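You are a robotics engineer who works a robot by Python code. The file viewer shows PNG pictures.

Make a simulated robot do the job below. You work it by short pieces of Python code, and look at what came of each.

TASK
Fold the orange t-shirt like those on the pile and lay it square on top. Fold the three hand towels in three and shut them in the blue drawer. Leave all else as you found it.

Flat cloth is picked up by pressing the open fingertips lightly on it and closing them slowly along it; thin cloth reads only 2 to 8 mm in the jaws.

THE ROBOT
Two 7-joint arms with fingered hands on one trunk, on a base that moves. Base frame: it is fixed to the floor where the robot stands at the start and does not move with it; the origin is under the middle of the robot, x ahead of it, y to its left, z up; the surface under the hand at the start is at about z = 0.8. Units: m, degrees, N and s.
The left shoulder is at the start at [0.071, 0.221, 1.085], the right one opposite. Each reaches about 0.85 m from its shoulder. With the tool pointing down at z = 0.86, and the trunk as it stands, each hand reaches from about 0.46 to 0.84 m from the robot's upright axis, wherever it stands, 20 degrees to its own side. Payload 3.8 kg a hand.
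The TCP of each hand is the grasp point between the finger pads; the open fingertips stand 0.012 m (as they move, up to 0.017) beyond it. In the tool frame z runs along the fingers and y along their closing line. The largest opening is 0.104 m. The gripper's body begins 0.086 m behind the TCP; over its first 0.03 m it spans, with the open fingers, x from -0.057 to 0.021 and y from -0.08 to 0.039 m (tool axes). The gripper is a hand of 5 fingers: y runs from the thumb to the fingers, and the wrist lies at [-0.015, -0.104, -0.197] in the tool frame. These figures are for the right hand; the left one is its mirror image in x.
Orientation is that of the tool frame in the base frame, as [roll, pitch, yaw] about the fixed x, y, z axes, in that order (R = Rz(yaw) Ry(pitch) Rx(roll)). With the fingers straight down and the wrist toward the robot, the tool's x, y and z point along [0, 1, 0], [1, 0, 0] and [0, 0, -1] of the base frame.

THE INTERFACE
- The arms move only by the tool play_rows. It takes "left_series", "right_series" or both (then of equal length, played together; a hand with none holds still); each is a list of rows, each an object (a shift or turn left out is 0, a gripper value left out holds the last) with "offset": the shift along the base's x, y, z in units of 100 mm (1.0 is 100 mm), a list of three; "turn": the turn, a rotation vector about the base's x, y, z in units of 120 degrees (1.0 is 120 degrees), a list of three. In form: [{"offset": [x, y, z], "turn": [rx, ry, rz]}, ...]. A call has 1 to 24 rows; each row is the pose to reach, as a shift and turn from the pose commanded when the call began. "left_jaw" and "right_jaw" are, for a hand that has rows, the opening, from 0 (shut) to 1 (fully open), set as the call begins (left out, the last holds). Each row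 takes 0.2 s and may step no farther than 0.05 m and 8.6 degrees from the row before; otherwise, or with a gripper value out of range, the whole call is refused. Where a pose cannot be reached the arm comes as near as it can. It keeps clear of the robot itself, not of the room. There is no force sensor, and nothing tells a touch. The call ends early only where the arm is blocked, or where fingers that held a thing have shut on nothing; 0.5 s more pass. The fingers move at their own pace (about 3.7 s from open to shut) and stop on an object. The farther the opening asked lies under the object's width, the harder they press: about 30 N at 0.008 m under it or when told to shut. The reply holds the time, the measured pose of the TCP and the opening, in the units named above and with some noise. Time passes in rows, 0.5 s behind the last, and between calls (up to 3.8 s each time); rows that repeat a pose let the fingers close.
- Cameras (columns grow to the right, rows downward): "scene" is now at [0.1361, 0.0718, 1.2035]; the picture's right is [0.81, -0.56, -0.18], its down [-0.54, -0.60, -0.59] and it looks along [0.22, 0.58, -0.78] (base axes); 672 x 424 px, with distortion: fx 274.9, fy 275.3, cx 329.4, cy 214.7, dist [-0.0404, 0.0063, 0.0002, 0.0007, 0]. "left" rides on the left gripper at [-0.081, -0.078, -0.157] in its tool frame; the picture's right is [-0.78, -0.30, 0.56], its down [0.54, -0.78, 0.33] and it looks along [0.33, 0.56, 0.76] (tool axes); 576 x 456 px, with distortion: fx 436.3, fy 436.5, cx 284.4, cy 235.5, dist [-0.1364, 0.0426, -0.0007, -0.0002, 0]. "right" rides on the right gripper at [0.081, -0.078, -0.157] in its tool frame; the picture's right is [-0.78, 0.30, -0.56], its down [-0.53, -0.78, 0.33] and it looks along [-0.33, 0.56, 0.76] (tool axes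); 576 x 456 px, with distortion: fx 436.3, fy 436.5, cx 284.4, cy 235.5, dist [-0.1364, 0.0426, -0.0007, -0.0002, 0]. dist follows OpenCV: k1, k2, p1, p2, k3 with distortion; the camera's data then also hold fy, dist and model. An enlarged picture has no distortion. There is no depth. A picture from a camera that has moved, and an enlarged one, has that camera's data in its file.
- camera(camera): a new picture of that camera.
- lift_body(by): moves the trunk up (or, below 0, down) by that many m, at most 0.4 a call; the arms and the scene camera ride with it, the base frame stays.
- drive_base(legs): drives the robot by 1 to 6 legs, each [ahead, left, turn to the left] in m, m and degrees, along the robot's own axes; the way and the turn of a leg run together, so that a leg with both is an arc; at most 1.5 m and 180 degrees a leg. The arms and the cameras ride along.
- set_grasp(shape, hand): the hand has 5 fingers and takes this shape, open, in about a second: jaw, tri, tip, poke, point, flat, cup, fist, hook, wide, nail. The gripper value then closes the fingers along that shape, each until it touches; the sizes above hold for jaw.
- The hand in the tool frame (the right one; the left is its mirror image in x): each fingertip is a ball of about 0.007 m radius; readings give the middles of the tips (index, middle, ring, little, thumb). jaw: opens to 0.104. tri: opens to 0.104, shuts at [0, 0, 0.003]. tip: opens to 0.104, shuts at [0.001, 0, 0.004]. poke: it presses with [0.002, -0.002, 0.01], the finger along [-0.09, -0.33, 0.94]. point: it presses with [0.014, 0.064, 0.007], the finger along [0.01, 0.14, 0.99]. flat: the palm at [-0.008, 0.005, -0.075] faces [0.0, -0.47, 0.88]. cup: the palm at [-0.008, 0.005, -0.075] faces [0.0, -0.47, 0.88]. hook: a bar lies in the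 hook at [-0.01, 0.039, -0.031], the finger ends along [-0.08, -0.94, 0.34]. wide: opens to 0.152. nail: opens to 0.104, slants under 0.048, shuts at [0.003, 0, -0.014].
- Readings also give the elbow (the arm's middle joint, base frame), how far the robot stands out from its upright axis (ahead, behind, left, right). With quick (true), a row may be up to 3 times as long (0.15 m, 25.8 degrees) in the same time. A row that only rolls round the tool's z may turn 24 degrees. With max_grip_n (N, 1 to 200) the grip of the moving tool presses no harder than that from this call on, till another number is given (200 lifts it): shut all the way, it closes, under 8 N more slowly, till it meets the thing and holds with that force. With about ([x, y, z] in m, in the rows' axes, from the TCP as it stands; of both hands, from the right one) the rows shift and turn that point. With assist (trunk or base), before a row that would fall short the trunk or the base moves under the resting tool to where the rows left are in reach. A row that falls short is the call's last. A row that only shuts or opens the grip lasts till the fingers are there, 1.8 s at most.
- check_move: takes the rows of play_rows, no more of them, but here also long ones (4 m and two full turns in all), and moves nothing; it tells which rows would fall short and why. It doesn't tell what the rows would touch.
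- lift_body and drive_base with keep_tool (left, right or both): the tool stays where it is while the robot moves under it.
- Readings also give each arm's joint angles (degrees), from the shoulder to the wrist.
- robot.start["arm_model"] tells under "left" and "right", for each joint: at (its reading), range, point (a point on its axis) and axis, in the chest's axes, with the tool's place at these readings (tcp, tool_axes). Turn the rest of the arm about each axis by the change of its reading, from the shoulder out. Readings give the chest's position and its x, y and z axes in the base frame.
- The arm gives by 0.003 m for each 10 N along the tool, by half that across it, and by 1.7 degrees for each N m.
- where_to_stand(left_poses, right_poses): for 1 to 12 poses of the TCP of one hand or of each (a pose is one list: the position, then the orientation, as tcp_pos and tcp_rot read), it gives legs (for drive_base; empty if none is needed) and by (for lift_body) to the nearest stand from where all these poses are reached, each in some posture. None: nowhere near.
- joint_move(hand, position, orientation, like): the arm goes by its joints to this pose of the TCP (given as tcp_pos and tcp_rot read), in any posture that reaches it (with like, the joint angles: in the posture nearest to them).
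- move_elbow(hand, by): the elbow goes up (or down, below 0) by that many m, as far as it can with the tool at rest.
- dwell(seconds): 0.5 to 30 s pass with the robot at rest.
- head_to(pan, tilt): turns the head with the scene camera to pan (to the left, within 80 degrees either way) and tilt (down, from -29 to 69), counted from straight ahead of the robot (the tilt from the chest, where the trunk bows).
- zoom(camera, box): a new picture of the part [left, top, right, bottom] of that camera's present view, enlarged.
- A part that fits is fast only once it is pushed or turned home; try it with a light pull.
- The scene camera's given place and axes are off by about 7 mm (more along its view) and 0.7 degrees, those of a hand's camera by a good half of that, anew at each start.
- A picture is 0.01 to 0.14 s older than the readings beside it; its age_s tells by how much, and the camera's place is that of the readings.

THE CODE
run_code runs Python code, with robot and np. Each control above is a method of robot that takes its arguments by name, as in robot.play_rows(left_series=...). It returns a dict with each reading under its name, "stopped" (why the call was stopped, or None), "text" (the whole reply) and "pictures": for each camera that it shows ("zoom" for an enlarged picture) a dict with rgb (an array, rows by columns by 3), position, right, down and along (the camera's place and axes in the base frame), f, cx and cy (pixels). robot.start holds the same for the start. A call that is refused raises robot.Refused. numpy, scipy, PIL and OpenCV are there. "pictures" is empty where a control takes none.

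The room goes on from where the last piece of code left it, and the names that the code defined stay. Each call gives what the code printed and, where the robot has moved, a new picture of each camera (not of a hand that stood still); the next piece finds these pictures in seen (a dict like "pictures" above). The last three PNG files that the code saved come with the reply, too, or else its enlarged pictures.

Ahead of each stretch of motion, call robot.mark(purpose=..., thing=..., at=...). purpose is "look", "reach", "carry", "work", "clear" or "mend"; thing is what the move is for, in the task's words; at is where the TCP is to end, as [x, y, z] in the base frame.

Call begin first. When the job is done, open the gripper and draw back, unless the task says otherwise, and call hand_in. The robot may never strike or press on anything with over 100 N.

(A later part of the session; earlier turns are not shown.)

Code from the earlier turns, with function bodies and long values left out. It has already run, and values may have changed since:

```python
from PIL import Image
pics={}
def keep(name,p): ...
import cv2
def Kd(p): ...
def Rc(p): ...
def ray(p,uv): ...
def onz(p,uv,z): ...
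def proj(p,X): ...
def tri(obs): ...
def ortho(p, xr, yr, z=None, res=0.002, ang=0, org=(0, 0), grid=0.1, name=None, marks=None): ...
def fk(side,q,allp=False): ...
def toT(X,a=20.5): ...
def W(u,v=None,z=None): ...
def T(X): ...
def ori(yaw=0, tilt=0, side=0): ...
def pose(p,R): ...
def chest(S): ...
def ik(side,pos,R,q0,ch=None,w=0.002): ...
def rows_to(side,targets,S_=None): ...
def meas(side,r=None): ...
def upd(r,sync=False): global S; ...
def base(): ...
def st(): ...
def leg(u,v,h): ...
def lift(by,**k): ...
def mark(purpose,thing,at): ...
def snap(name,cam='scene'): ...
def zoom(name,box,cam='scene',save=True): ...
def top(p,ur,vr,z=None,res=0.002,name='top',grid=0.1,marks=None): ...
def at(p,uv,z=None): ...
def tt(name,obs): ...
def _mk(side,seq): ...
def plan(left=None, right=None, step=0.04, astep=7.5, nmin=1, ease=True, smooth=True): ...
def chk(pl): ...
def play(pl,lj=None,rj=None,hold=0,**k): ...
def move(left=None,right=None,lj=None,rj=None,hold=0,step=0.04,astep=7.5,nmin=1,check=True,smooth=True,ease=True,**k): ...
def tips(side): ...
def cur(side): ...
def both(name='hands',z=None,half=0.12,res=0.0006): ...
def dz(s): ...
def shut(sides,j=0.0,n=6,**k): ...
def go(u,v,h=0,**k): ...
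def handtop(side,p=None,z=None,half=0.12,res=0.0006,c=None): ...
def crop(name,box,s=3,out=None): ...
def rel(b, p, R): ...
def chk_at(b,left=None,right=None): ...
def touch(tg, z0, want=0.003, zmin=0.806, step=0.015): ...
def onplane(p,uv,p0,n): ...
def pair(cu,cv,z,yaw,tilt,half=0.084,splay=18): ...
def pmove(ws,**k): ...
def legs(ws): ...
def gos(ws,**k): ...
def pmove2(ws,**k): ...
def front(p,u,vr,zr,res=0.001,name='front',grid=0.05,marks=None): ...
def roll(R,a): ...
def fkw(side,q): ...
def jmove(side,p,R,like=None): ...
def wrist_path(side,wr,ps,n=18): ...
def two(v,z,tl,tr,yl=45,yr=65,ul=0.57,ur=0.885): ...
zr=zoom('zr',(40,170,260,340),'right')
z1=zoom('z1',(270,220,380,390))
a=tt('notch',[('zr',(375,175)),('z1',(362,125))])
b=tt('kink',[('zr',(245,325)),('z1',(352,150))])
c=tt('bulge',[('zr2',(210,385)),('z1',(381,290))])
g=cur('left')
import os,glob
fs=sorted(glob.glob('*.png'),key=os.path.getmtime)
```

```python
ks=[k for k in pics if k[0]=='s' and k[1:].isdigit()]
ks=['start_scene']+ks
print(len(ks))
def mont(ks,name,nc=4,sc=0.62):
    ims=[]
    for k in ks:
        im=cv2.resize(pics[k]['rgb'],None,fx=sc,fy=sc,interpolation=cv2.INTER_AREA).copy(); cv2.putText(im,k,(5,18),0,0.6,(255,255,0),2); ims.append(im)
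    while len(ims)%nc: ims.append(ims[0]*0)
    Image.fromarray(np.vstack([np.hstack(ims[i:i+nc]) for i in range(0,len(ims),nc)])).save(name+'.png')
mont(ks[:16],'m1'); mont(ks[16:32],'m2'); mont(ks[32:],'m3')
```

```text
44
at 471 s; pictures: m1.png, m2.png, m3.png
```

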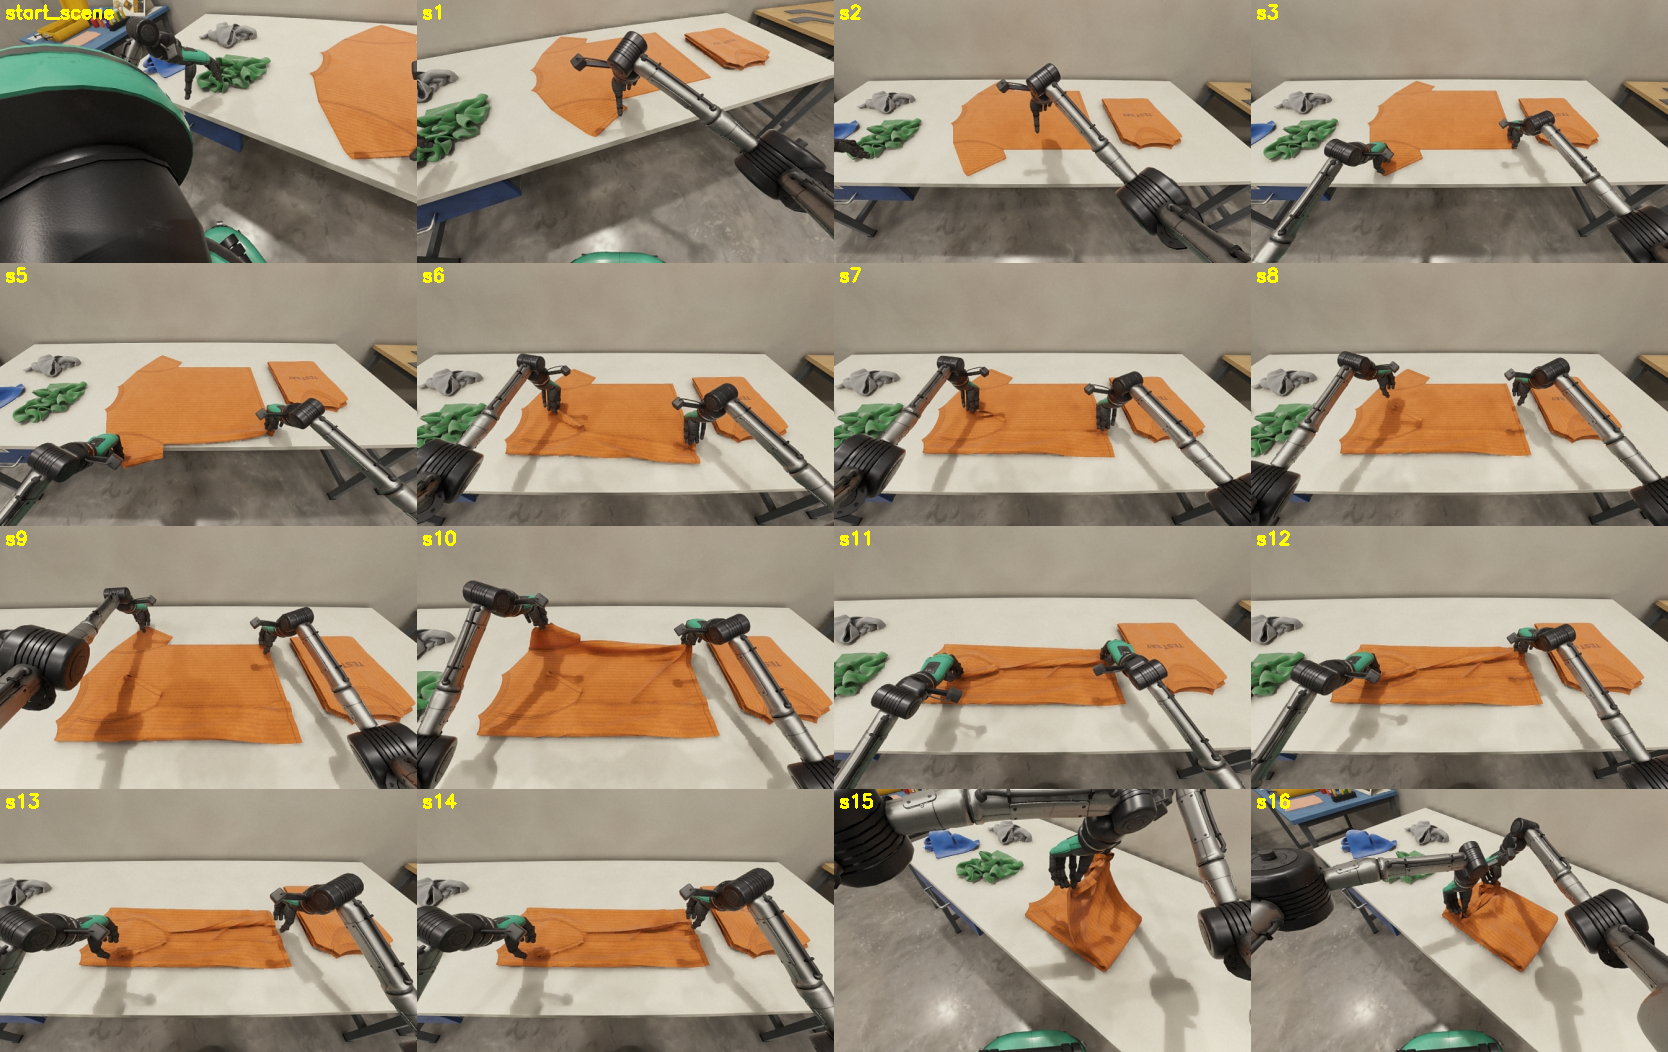

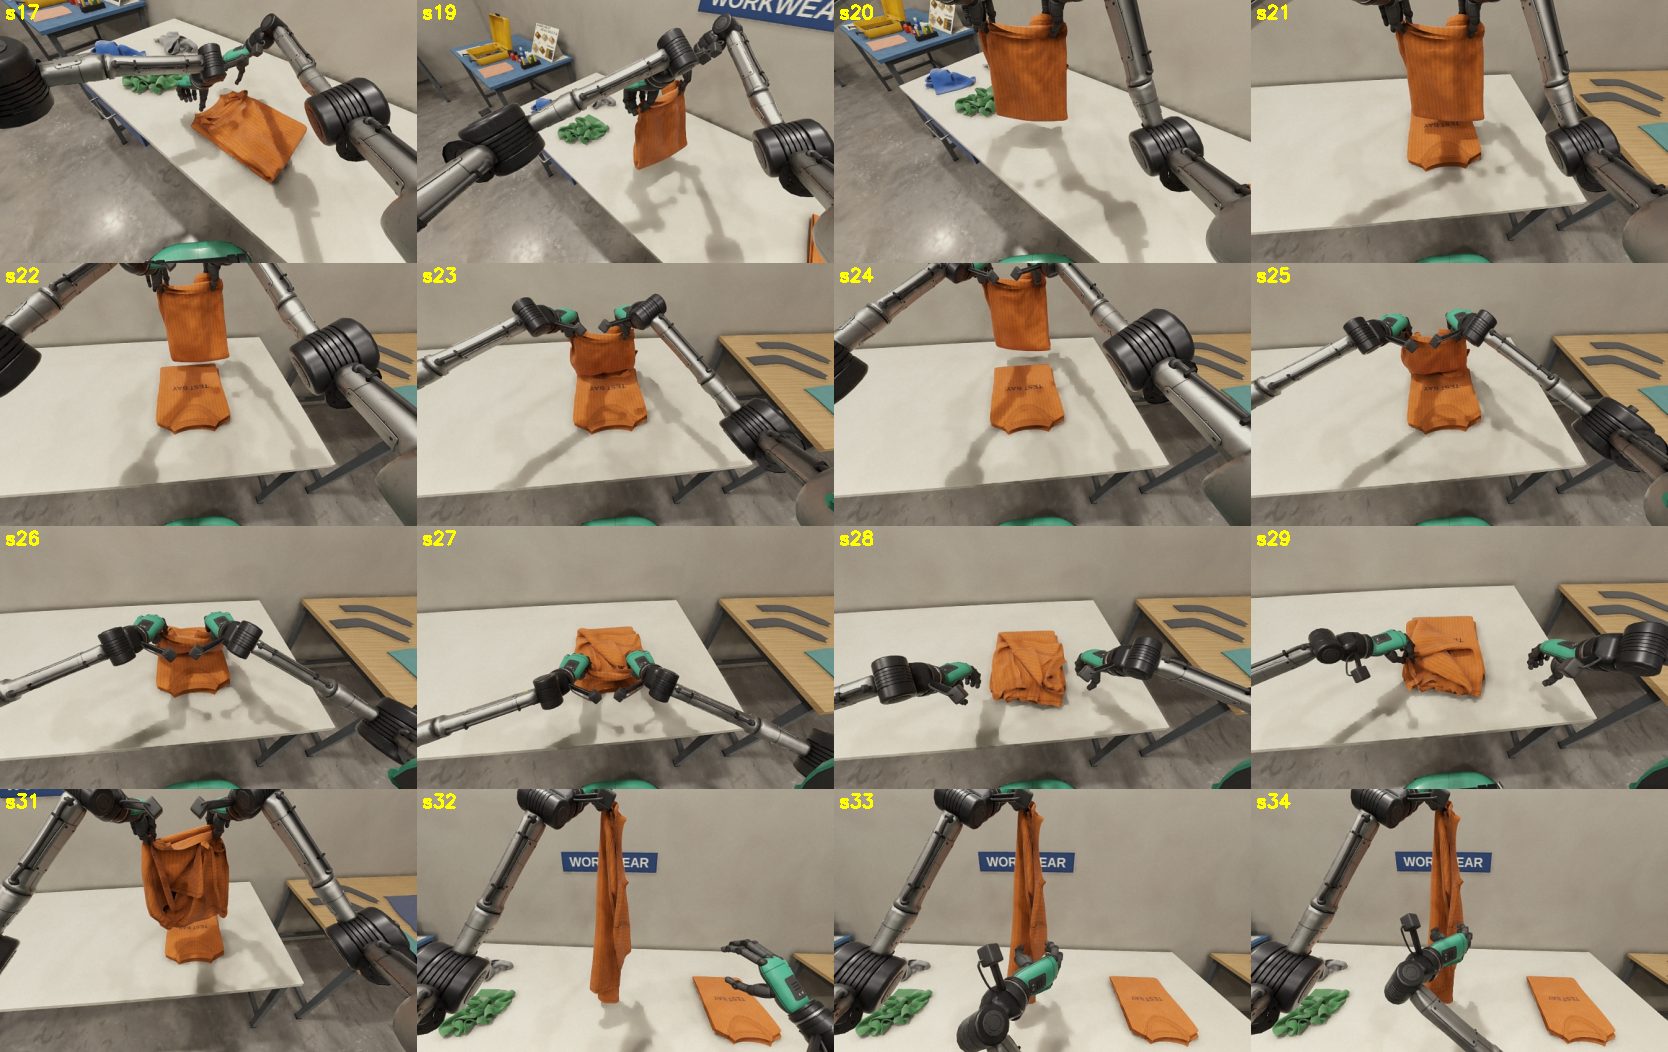

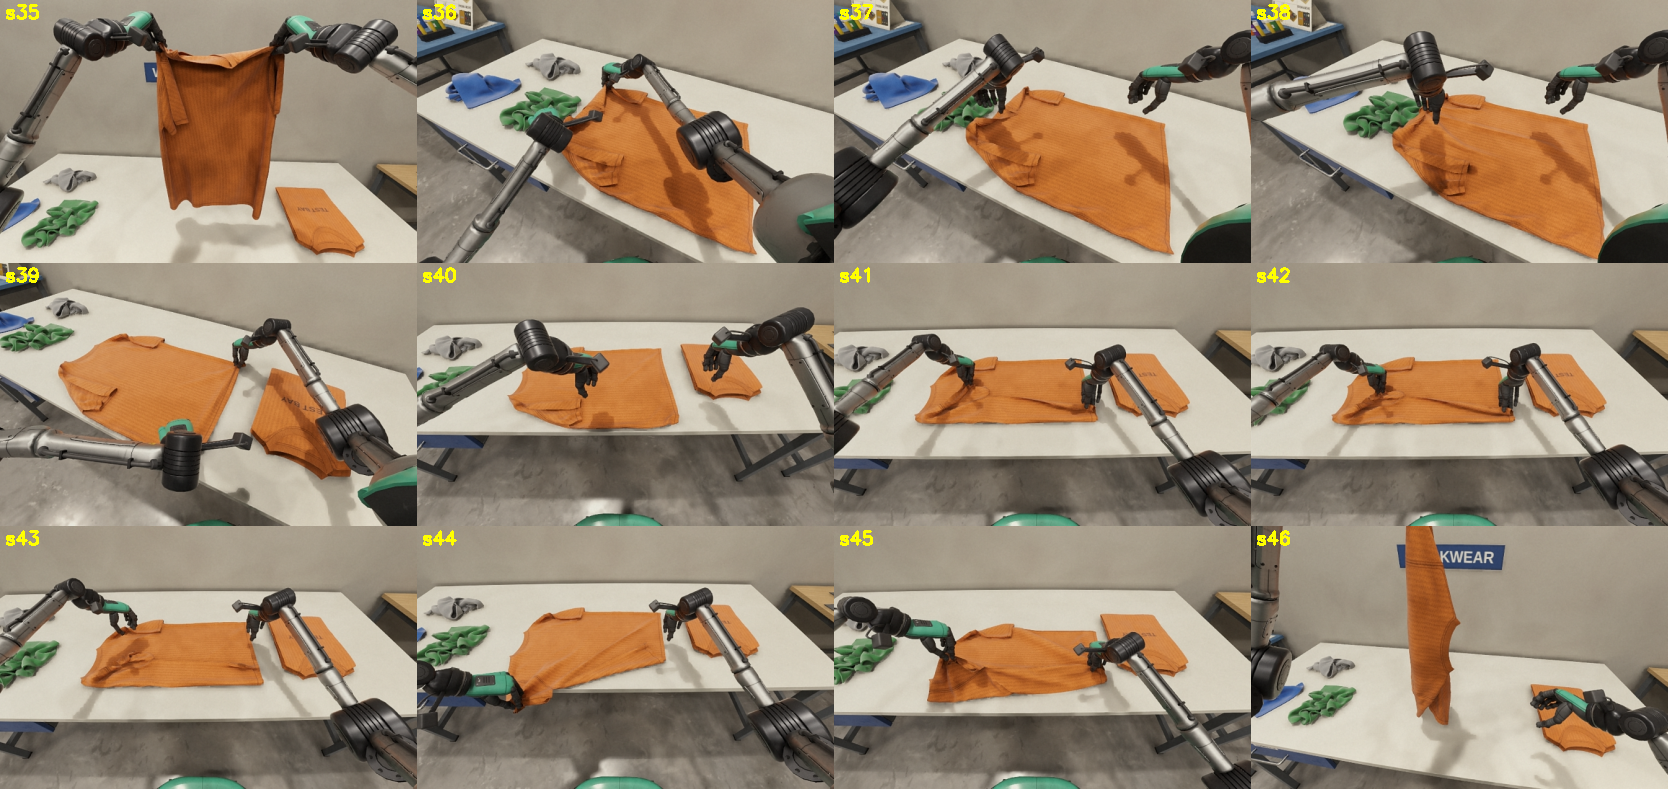

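```python
print(np.ravel(at(z1,(270,367),0.82)).round(3))
L=[((0.575,-0.275,1.615),ori(-105,62)),((0.58,-0.27,1.64),ori(-100,65))]
Rr=[((0.61,-0.53,1.0),ori(20,0,68)),((0.585,-0.46,0.93),ori(23,0,80))]
print(chk(plan(L,Rr,step=0.025,astep=5))[:400])
print(chk(plan(None,Rr+[((0.52,-0.30,0.905),ori(23,0,80))]))[:400])
```

```text
[ 0.502 -0.288  0.82 ]
every row is in reach
every row is in reach
at 471 s; pictures: scene
```

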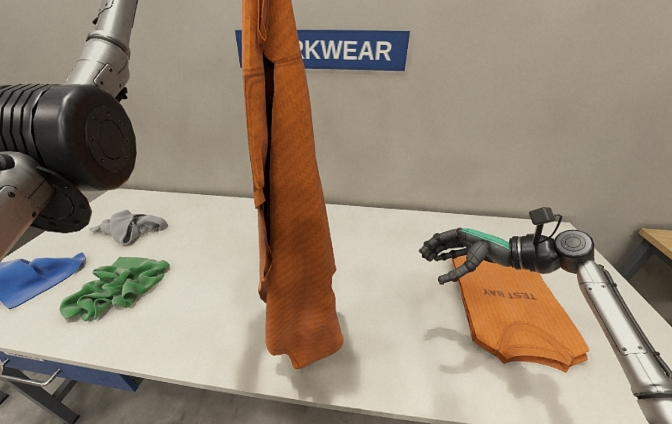

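```python
mark('reach','orange t-shirt',(0.52,-0.30,0.905))
Rr=[((0.61,-0.53,1.0),ori(20,0,68)),((0.575,-0.46,0.925),ori(23,0,80))]
move(left=L,right=Rr,rj=0.6,step=0.025,astep=5,hold=3)
st()
ps=snap('s','scene'); pr=snap('r','right')
z1=zoom('z1',(250,240,400,380))
```

```text
t 473.1 base [ 0.105 -0.417 -0.1  ] trunk [-0.407, 0.05] chest [ 0.08  -0.418  1.337] pitch 0.5
  left [ 0.5805 -0.2707  1.6416] cmd [ 0.58 -0.27  1.64] rot [114.8  -0.1  10.2] w 0.0 q [100.8, 15.0, -2.2, 35.5, 116.5, -98.5, -39.7] elb [ 0.39 -0.12  1.42]
  right [ 0.5747 -0.4602  0.9257] cmd [ 0.575 -0.46   0.925] rot [178.9 -79.6 134.5] w 0.0601 q [22.2, 9.2, -9.0, 50.3, 99.5, -72.9, -23.7] elb [ 0.25 -0.68  1.08]
at 473 s; pictures: scene, right, left, z1.png
```

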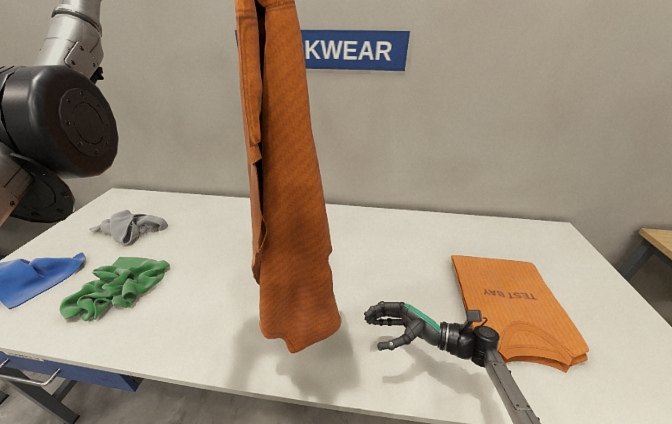

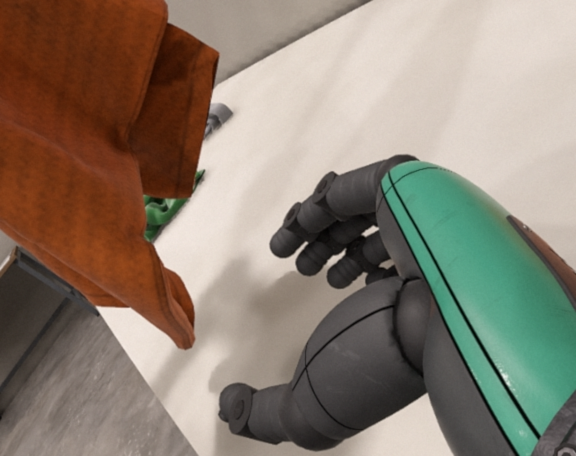

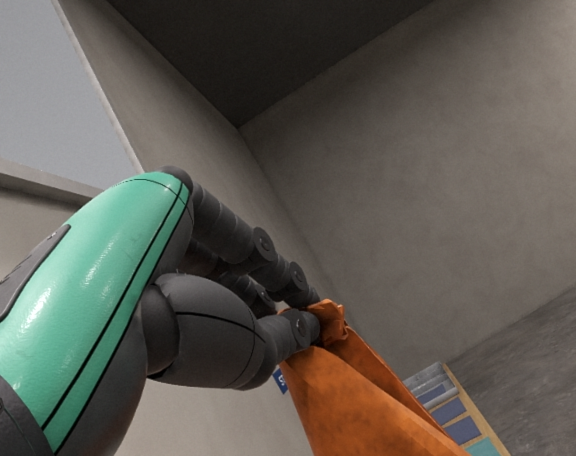

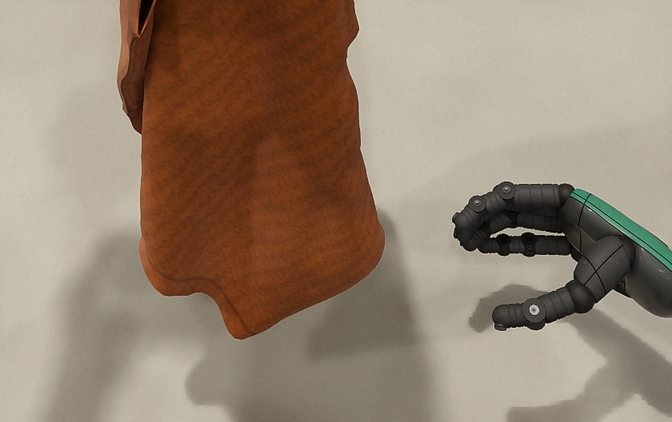

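```python
zr=zoom('zr',(60,200,300,440),'right')
c=tt('corner',[('r',(189,348)),('z1',(241,338))])
b=tt('bulge',[('r',(150,240)),('z1',(383,250))])
tp=tips('right'); print(tp.round(3)); print(proj(z1,W(tp[4])).round(),proj(z1,W(tp[0])).round(), proj(pr,W(tp[4])).round())
for uv in [(194,325),(192,300),(178,275),(163,268)]:
    print(uv,[ (np.ravel(at(pr,uv,z)).round(3).tolist(), proj(z1,W(np.ravel(at(pr,uv,z))))[0].round().tolist()) for z in (0.89,0.91,0.93)])
```

```text
corner [ 0.5215 -0.2736  0.8587] [0.0041, 0.0041]
bulge [ 0.5594 -0.3789  0.9624] [0.0163, 0.0163]
[[ 0.607 -0.441  0.931]
 [ 0.609 -0.443  0.914]
 [ 0.612 -0.449  0.898]
 [ 0.62  -0.462  0.886]
 [ 0.538 -0.473  0.925]]
[[510. 299.]] [[467. 206.]] [[250. 403.]]
(194, 325) [([0.545, -0.316, 0.89], [298.0, 288.0]), ([0.547, -0.358, 0.91], [353.0, 279.0]), ([0.549, -0.4, 0.93], [410.0, 269.0])]
(192, 300) [([0.56, -0.286, 0.89], [265.0, 266.0]), ([0.56, -0.332, 0.91], [322.0, 259.0]), ([0.559, -0.378, 0.93], [382.0, 252.0])]
(178, 275) [([0.572, -0.225, 0.89], [194.0, 243.0]), ([0.57, -0.28, 0.91], [258.0, 239.0]), ([0.568, -0.334, 0.93], [325.0, 234.0])]
(163, 268) [([0.571, -0.176, 0.89], [136.0, 237.0]), ([0.569, -0.238, 0.91], [205.0, 234.0]), ([0.567, -0.299, 0.93], [280.0, 230.0])]
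at 473 s; pictures: zr.png
```

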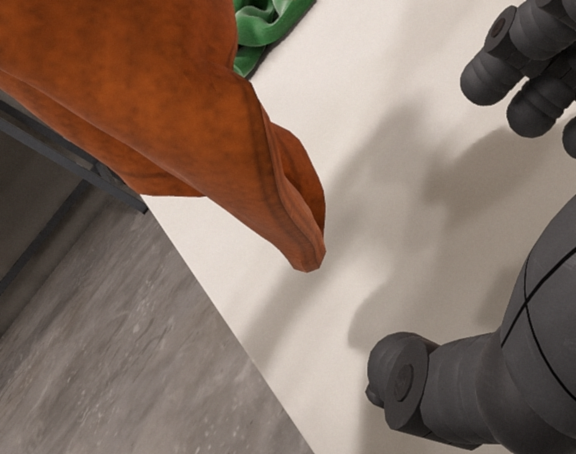

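```python
c=tt('corner',[('r',(189,348)),('z1',(251,322))])
move(right=[((0.558,-0.385,0.902),ori(20,0,80)),((0.529,-0.29,0.893),ori(18,0,80))],step=0.022,hold=1)
st()
z1=zoom('z1',(250,260,400,390)); pr=snap('r','right')
```

```text
corner [ 0.5262 -0.2816  0.8657] [0.0006, 0.0006]
t 475.9 base [ 0.105 -0.417 -0.1  ] trunk [-0.407, 0.05] chest [ 0.08  -0.418  1.337] pitch 0.4
  left [ 0.5803 -0.2706  1.6418] cmd [ 0.58 -0.27  1.64] rot [114.8   0.   10.2] w 0.0 q [100.7, 15.0, -2.1, 35.7, 116.5, -98.5, -39.6] elb [ 0.39 -0.12  1.42]
  right [ 0.5292 -0.2896  0.8943] cmd [ 0.529 -0.29   0.893] rot [178.9 -79.8 129.3] w 0.0601 q [14.3, -1.3, -24.6, 55.5, 103.4, -48.0, -27.8] elb [ 0.22 -0.62  1.06]
at 476 s; pictures: scene, right, z1.png
```

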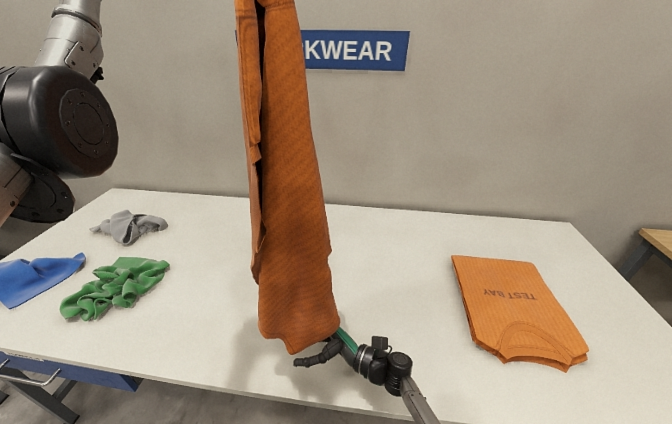

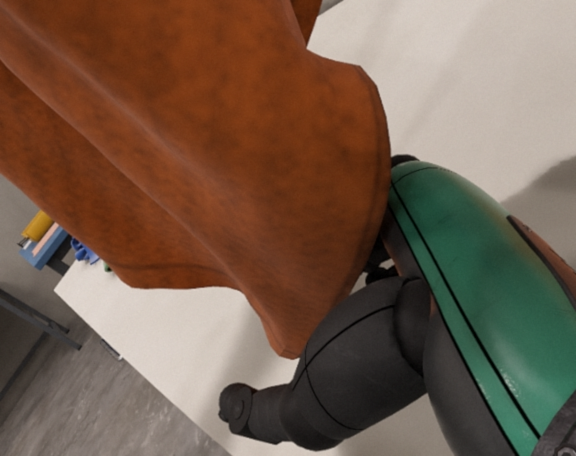

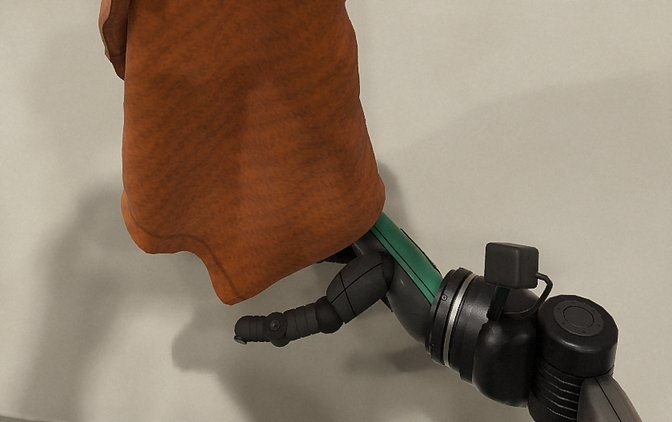

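```python
print(proj(pr,W(cur('right'))).round())
shut(['right'],0.0,n=9)
st()
z1=zoom('z1',(250,260,400,390)); pr=snap('r','right')
```

```text
[[284. 318.]]
t 480.8 base [ 0.105 -0.417 -0.1  ] trunk [-0.407, 0.05] chest [ 0.08  -0.418  1.337] pitch 0.4
  left [ 0.5802 -0.2704  1.6419] cmd [ 0.58 -0.27  1.64] rot [114.8   0.   10.1] w 0.0 q [100.7, 15.0, -2.1, 35.7, 116.5, -98.5, -39.6] elb [ 0.39 -0.12  1.42]
  right [ 0.5293 -0.2898  0.8943] cmd [ 0.529 -0.29   0.893] rot [178.9 -79.8 129.3] w 0.0 q [14.3, -1.3, -24.5, 55.5, 103.4, -48.0, -27.8] elb [ 0.22 -0.62  1.06]
at 481 s; pictures: scene, right, z1.png
```

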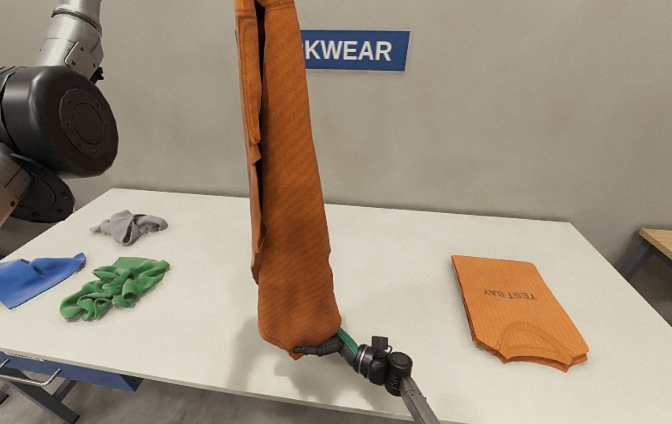

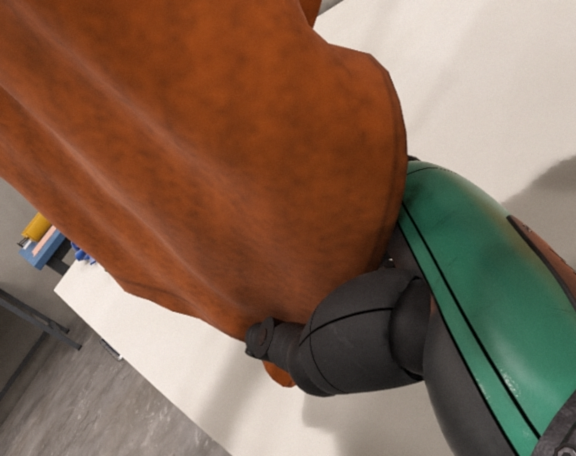

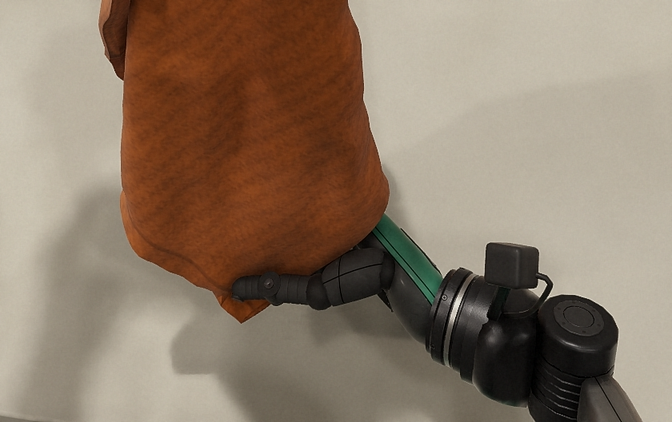

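```python
L=[((0.60,-0.20,1.64),ori(-92,62)),((0.62,-0.08,1.60),ori(-80,58)),((0.66,0.02,1.44),ori(-65,50))]
Rr=[((0.57,-0.50,0.98),ori(18,5,72)),((0.65,-0.64,1.15),ori(18,15,58)),((0.72,-0.695,1.41),ori(18,35,42))]
pl=plan(L,Rr,step=0.035,astep=6)
print(chk(pl)[:400]); print(np.round([np.linalg.norm(a[0]-b[0]) for a,b in zip(pl['left'],pl['right'])],3))
```

```text
left hand would fall short: row 7, 8, 9, 10, 11, 12, 13, 14, 15, 16, 17, 18, 19, 20, 21, 22 (row 7: the arm is stretched; short by 0.008 m and 1.0 degrees; no clear posture reaches the last pose from here; it does with the base 0.1 m ahead and 0.0 to the left; it does with the tool turned by [14.0, -13.0, 23.0] degrees about the base axes; with assist the robot looks for a place from which the row
[0.745 0.74  0.735 0.731 0.728 0.726 0.726 0.725 0.724 0.722 0.722 0.722 0.721 0.718 0.714 0.711 0.708 0.707 0.707 0.71  0.715 0.718]
at 481 s; pictures: scene
```

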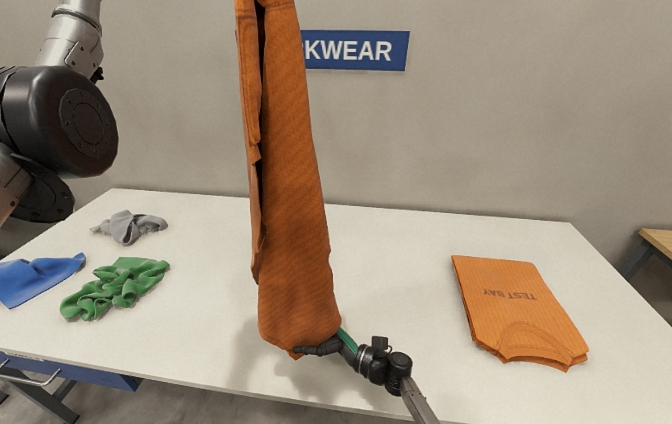

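```python
L=[((0.58,-0.22,1.64),ori(-85,62)),((0.59,-0.13,1.60),ori(-66,58)),((0.62,-0.04,1.44),ori(-50,50))]
Rr=[((0.57,-0.52,0.98),ori(18,5,72)),((0.64,-0.69,1.15),ori(15,15,58)),((0.69,-0.76,1.41),ori(10,35,42))]
pl=plan(L,Rr,step=0.035,astep=6)
c=chk(pl); print(c[:400]); print(np.round([np.linalg.norm(a[0]-b[0]) for a,b in zip(pl['left'],pl['right'])],3))
if 'short' not in c:
    mark('mend','orange t-shirt',(0.69,-0.76,1.41))
    play(pl,hold=2); st(); ps=snap('s','scene')
```

```text
every row is in reach
[0.746 0.74  0.735 0.731 0.728 0.726 0.725 0.725 0.724 0.724 0.723 0.723 0.722 0.722 0.719 0.716 0.713 0.71  0.709 0.71  0.713 0.72  0.724]
t 487.1 base [ 0.105 -0.417 -0.1  ] trunk [-0.407, 0.05] chest [ 0.08  -0.417  1.337] pitch 0.4
  left [ 0.6202 -0.0406  1.4413] cmd [ 0.62 -0.04  1.44] rot [129.9   0.1  60.3] w 0.0 q [54.8, 48.6, 10.0, 77.7, 104.0, -83.0, -38.1] elb [0.29 0.03 1.25]
  right [ 0.6907 -0.7599  1.4107] cmd [ 0.69 -0.76  1.41] rot [136.5 -33.1 147.3] w 0.0 q [59.3, 49.9, -8.0, 72.5, 100.7, -69.2, -6.9] elb [ 0.3  -0.86  1.26]
at 488 s; pictures: scene, right, left
```

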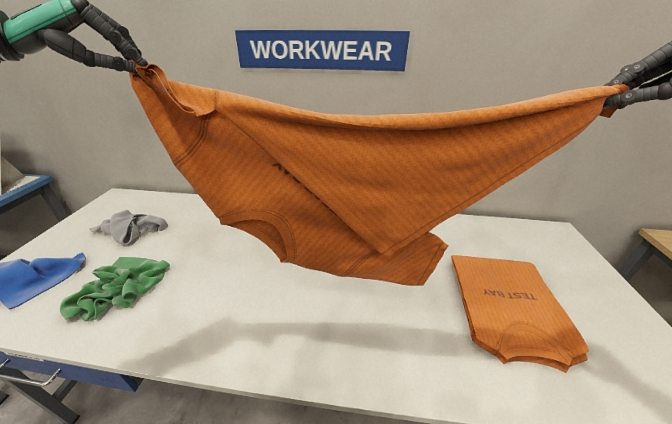

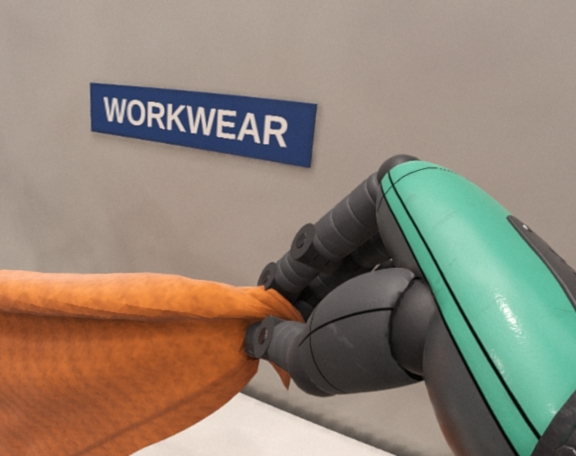

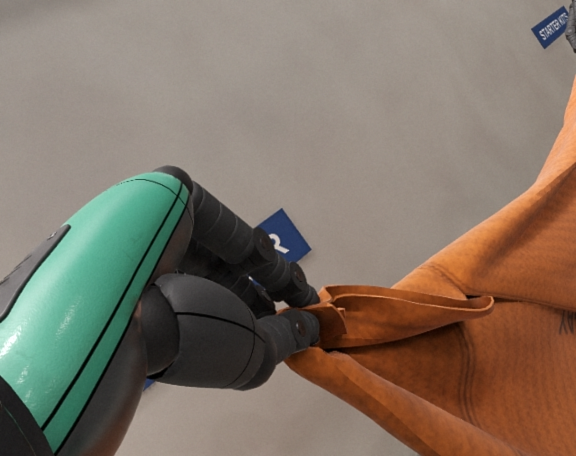

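```python
a,b=cur('left'),cur('right'); d=b-a; n=np.array([-d[1],d[0],0]); n/=np.linalg.norm(n)
for nm,uv in [('sleeveB tip',(424,285)),('sleeveB low',(447,245)),('collarB',(283,262)),('collarA',(221,223)),('hemA',(385,254))]:
    print(nm,[onplane(ps,[uv],a+n*o,n).round(3).tolist() for o in (0,0.03)])
L=[((0.63,-0.01,1.46),ori(-45,50))]; Rr=[((0.82,-0.70,1.44),ori(15,45,35))]
print(chk(plan(L,Rr))[:300])
# after lowering the trunk by 0.14 (check in today's posture by adding 0.14)
L2=[((0.55,0.0,1.24+.14),ori(-45,45)),((0.48,0.02,1.05+.14),ori(-45,30)),((0.47,0.02,0.88+.14),ori(-45,15))]
R2=[((0.68,-0.69,1.22+.14),ori(15,35,38)),((0.55,-0.68,1.06+.14),ori(15,20,40)),((0.51,-0.67,0.96+.14),ori(15,10,42))]
print(chk(plan(L+L2,Rr+R2))[:400])
print(chk(plan([((0.5,-0.05,1.1),ori(-50,20)),((0.78,-0.48,0.815+.14),ori(-60,10))],[((0.6,-0.7,1.2),ori(15,20,40)),R2[-1]]))[:400])
```

```text
sleeveB tip [[[0.671, -0.569, 0.962]], [[0.703, -0.58, 0.927]]]
sleeveB low [[[0.674, -0.592, 1.092]], [[0.705, -0.605, 1.066]]]
collarB [[[0.639, -0.235, 1.027]], [[0.668, -0.224, 0.996]]]
collarA [[[0.627, -0.114, 1.136]], [[0.655, -0.095, 1.113]]]
hemA [[[0.661, -0.464, 1.061]], [[0.692, -0.468, 1.033]]]
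every row is in reach
every row is in reach
left hand would fall short: row 23, 24 (row 23: the arm is stretched; short by 0.018 m and 0.0 degrees; the last pose is in reach with the trunk moved by -0.1 m; with assist the robot looks for a place from which the rows are in reach)
at 488 s; pictures: scene
```

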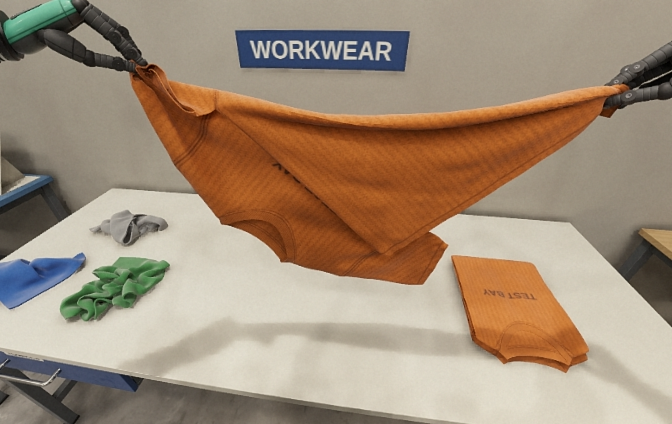

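```python
mark('mend','orange t-shirt',(0.51,-0.66,0.96))
move(left=[((0.63,0.01,1.46),ori(-45,50))],right=[((0.81,-0.68,1.45),ori(15,45,35))],step=0.025)
lift(-0.14); st()
L2=[((0.55,0.02,1.25),ori(-45,45)),((0.48,0.035,1.09),ori(-45,30)),((0.46,0.035,0.97),ori(-45,20))]
R2=[((0.68,-0.675,1.23),ori(15,35,38)),((0.55,-0.67,1.08),ori(15,20,40)),((0.51,-0.665,0.99),ori(15,10,42))]
move(left=L2,right=R2,step=0.03,hold=1); st()
upd(robot.head_to(pan=5,tilt=42)); ps=snap('s','scene')
```

```text
t 492.1 base [ 0.105 -0.417 -0.1  ] trunk [-0.267, 0.19] chest [ 0.106 -0.417  1.194] pitch 5.5
  left [0.6293 0.009  1.3239] cmd [0.6293 0.009  1.3239] rot [129.8  -0.1  65.4] w 0.0 q [66.5, 47.7, 16.2, 73.2, 95.3, -90.2, -36.4] elb [0.33 0.03 1.12]
  right [ 0.8093 -0.6797  1.3127] cmd [ 0.8093 -0.6797  1.3127] rot [129.3 -23.5 151.7] w 0.0 q [82.2, 23.8, 0.5, 52.5, 75.4, -70.1, -22.0] elb [ 0.41 -0.76  1.16]
t 496.6 base [ 0.105 -0.417 -0.1  ] trunk [-0.267, 0.19] chest [ 0.106 -0.417  1.195] pitch 5.5
  left [0.4603 0.0355 0.9679] cmd [0.46  0.035 0.97 ] rot [160.3   0.   65.4] w 0.0 q [-5.5, 34.8, 51.7, 106.0, 91.6, -98.2, -56.9] elb [ 0.12 -0.01  0.97]
  right [ 0.5107 -0.665   0.9882] cmd [ 0.51  -0.665  0.99 ] rot [166.6 -41.3 133.9] w 0.0 q [1.8, 23.7, 28.4, 122.3, 80.4, -88.5, 3.1] elb [ 0.15 -0.77  0.93]
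at 498 s; pictures: scene, right, left
```

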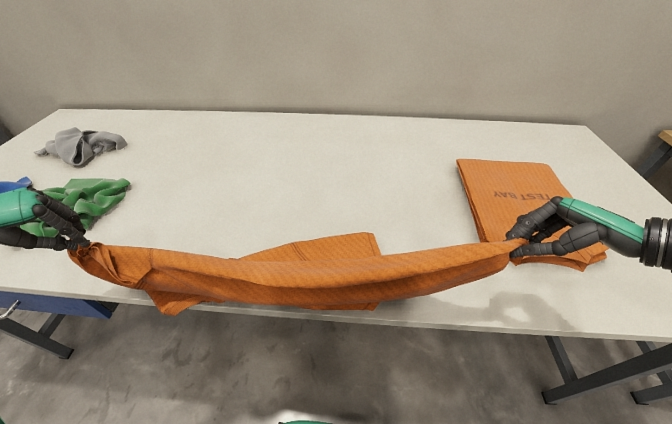

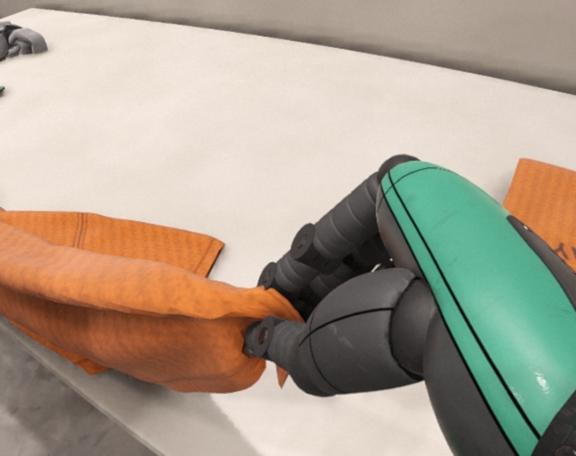

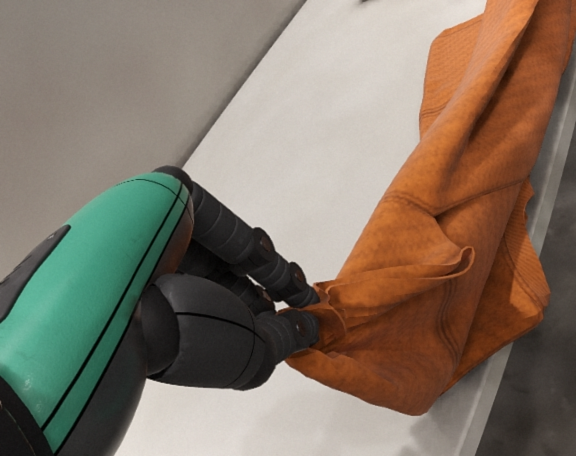

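```python
top(ps,(0.35,0.95),(-0.85,0.2),z=0.8,res=0.001,name='top',grid=0.05)
z1=zoom('z1',(200,200,440,340))
```

```text
at 498 s; pictures: top.png, z1.png
```

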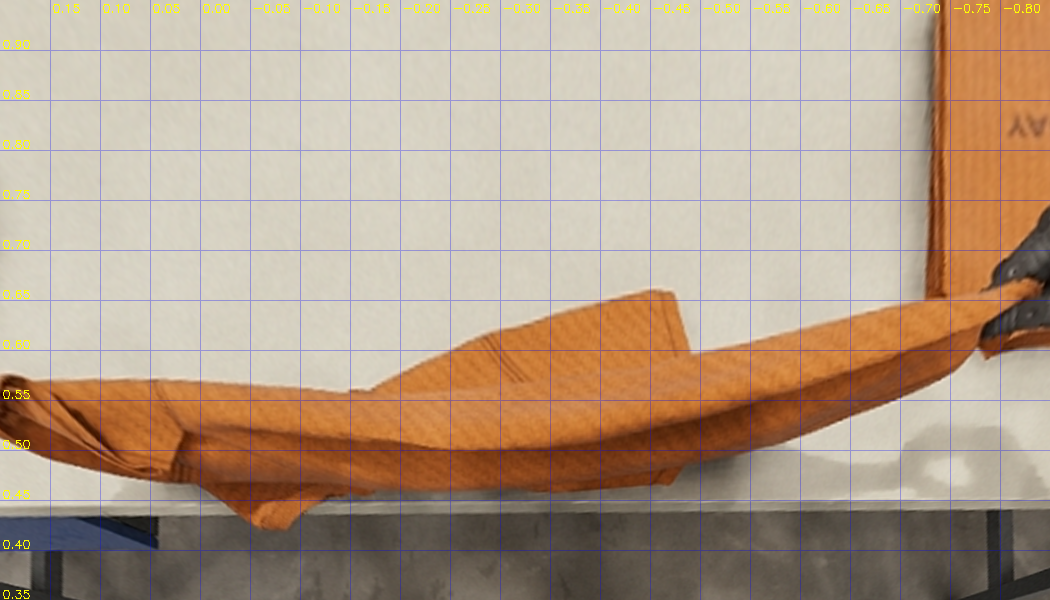

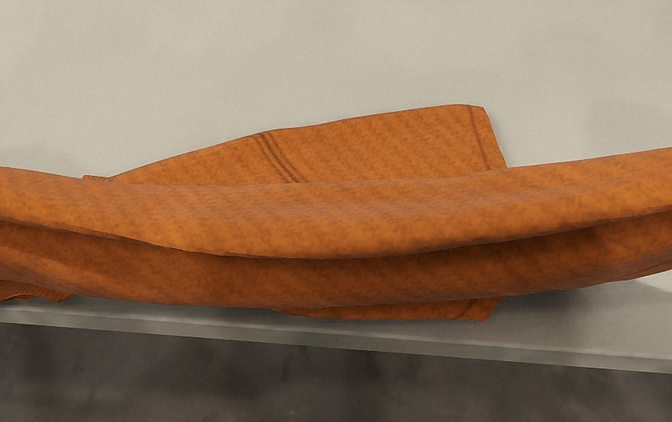

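```python
mark('mend','orange t-shirt',(0.48,0.02,0.85))
move(left=[((0.48,0.02,0.855),ori(-45,15))],right=[((0.48,-0.66,0.92),ori(15,10,42))],step=0.03)
print(chk(plan([((0.50,0.0,0.93),ori(-48,12)),((0.57,-0.25,0.96),ori(-55,5)),((0.615,-0.435,0.90),ori(-58,0)),((0.615,-0.435,0.812),ori(-58,0))]))[:300])
shut(['left'],0.32,n=5)
mark('reach','orange t-shirt',(0.615,-0.435,0.815))
move(left=[((0.495,0.015,0.93),ori(-48,12)),((0.57,-0.22,0.96),ori(-55,5)),((0.62,-0.42,0.90),ori(-58,0))],step=0.04)
st(); ps=snap('s','scene')
Image.fromarray(handtop('left',z=0.805,half=0.15,res=0.0005)).save('ht.png')
top(ps,(0.35,0.95),(-0.85,0.2),z=0.8,res=0.001,name='top',grid=0.05);
```

```text
every row is in reach
t 505.6 base [ 0.105 -0.417 -0.1  ] trunk [-0.267, 0.19] chest [ 0.106 -0.418  1.195] pitch 5.5
  left [ 0.6205 -0.4201  0.8977] cmd [ 0.62 -0.42  0.9 ] rot [-179.9   -0.1   52.6] w 0.0338 q [40.5, 13.3, -33.7, 95.8, 43.4, -81.5, -16.9] elb [ 0.33 -0.14  0.97]
  right [ 0.4819 -0.6602  0.9186] cmd [ 0.48 -0.66  0.92] rot [166.9 -41.4 133.7] w 0.0 q [-9.1, 17.4, 29.1, 122.3, 78.8, -84.3, -8.0] elb [ 0.1  -0.74  0.92]
at 506 s; pictures: scene, right, left, ht.png, top.png
```

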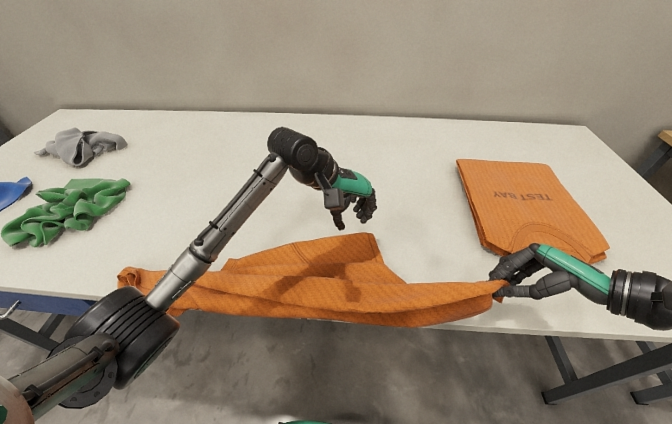

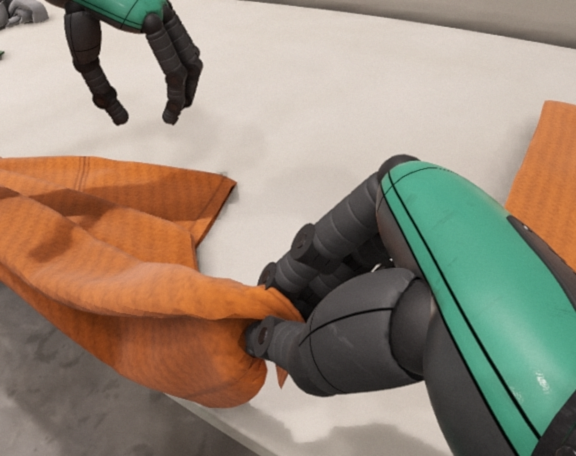

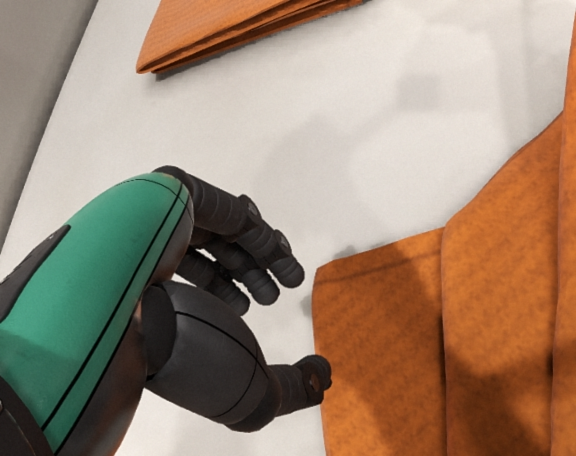

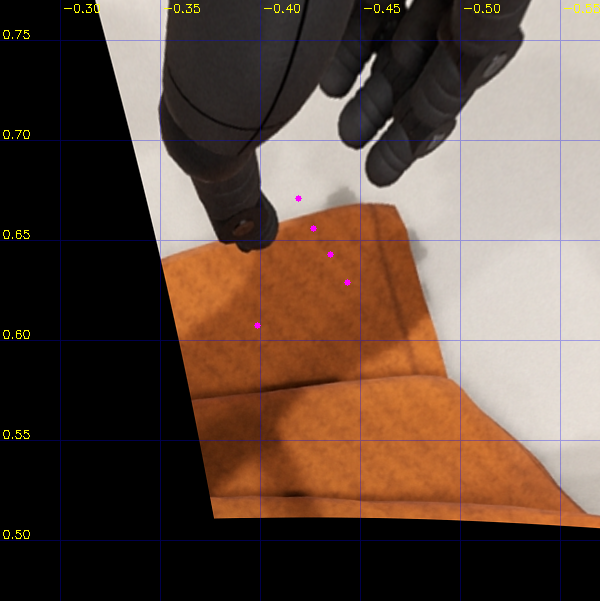

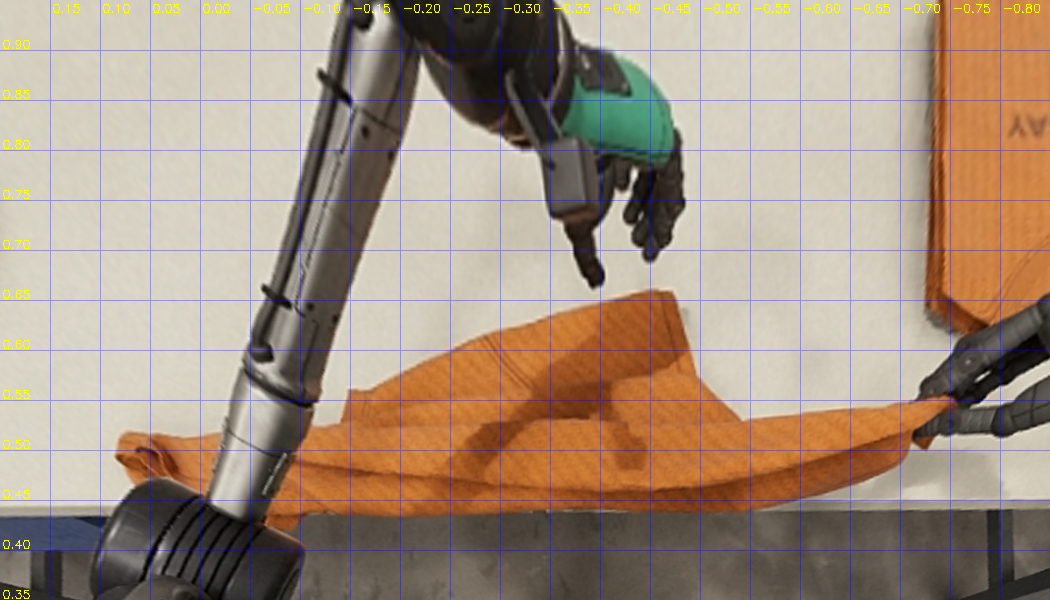

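```python
move(left=[((0.627,-0.43,0.835),None)],step=0.03,ease=False)
touch({'left':(0.627,-0.43)},0.8115,want=0.003)
shut(['left'],0.0,n=7)
st(); pl_=snap('l','left')
```

```text
{'left': (0.8115, 0.0019)}
{'left': (np.float64(0.8104), 0.0031)}
t 512.1 base [ 0.105 -0.417 -0.1  ] trunk [-0.267, 0.19] chest [ 0.105 -0.418  1.195] pitch 5.4
  left [ 0.6281 -0.4302  0.8135] cmd [ 0.627  -0.43    0.8104] rot [179.6  -0.3  52.7] w 0.0 q [36.7, 12.5, -37.7, 86.0, 41.8, -68.8, -22.0] elb [ 0.32 -0.15  0.96]
  right [ 0.4807 -0.6599  0.9188] cmd [ 0.48 -0.66  0.92] rot [166.9 -41.4 133.8] w 0.0 q [-9.1, 17.4, 29.1, 122.4, 78.8, -84.3, -8.0] elb [ 0.1  -0.74  0.92]
at 512 s; pictures: scene, left
```

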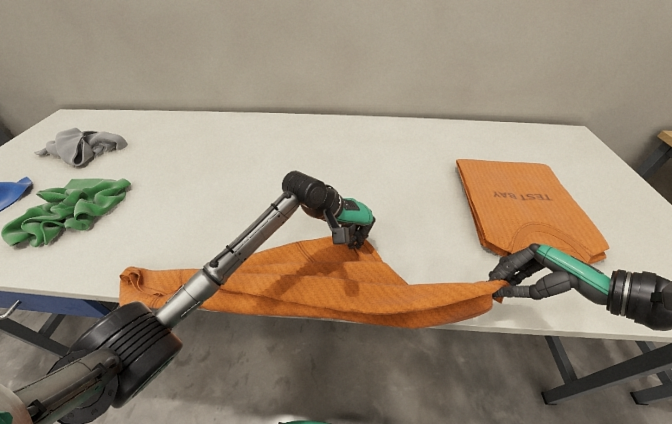

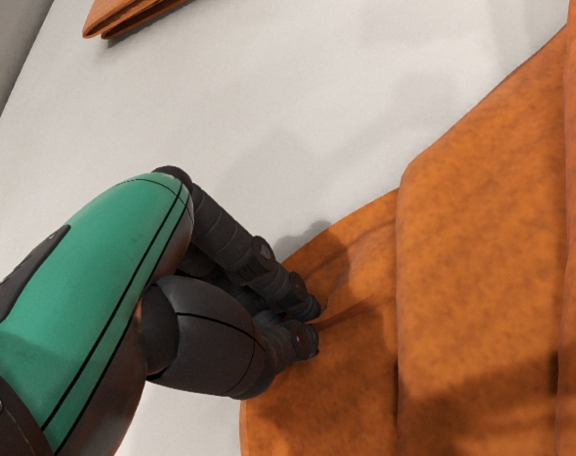

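```python
L=[((0.63,-0.42,0.88),ori(-55,3)),((0.61,-0.25,1.15),ori(-35,25)),((0.56,-0.095,1.53),ori(-20,55))]
Rr=[((0.49,-0.66,0.95),ori(15,10,42)),((0.54,-0.64,1.15),ori(15,25,40)),((0.56,-0.57,1.50),ori(15,50,35))]
pl=plan(L,Rr,step=0.04,astep=6)
c=chk(pl); print(c[:400]); print(np.round([np.linalg.norm(a[0]-b[0]) for a,b in zip(pl['left'],pl['right'])],3))
if 'short' not in c:
    mark('mend','orange t-shirt',(0.56,-0.095,1.53))
    play(pl,hold=2); st(); upd(robot.head_to(pan=8,tilt=22)); ps=snap('s','scene')
```

```text
every row is in reach
[0.29  0.287 0.288 0.296 0.309 0.324 0.343 0.361 0.379 0.394 0.407 0.418 0.429 0.439 0.447 0.455 0.461 0.467 0.471 0.475 0.476]
t 517.1 base [ 0.105 -0.417 -0.1  ] trunk [-0.267, 0.19] chest [ 0.106 -0.418  1.195] pitch 5.5
  left [ 0.5604 -0.0941  1.5276] cmd [ 0.56  -0.095  1.53 ] rot [125.3   0.   90.3] w 0.0 q [97.3, 38.8, 1.5, 94.8, 59.0, -93.7, 3.9] elb [ 0.37 -0.01  1.23]
  right [ 0.5619 -0.5693  1.4987] cmd [ 0.56 -0.57  1.5 ] rot [124.5 -21.8 153.4] w 0.0 q [89.2, 32.5, -6.6, 102.5, 72.3, -80.2, 31.6] elb [ 0.4  -0.79  1.19]
at 519 s; pictures: scene, right, left
```

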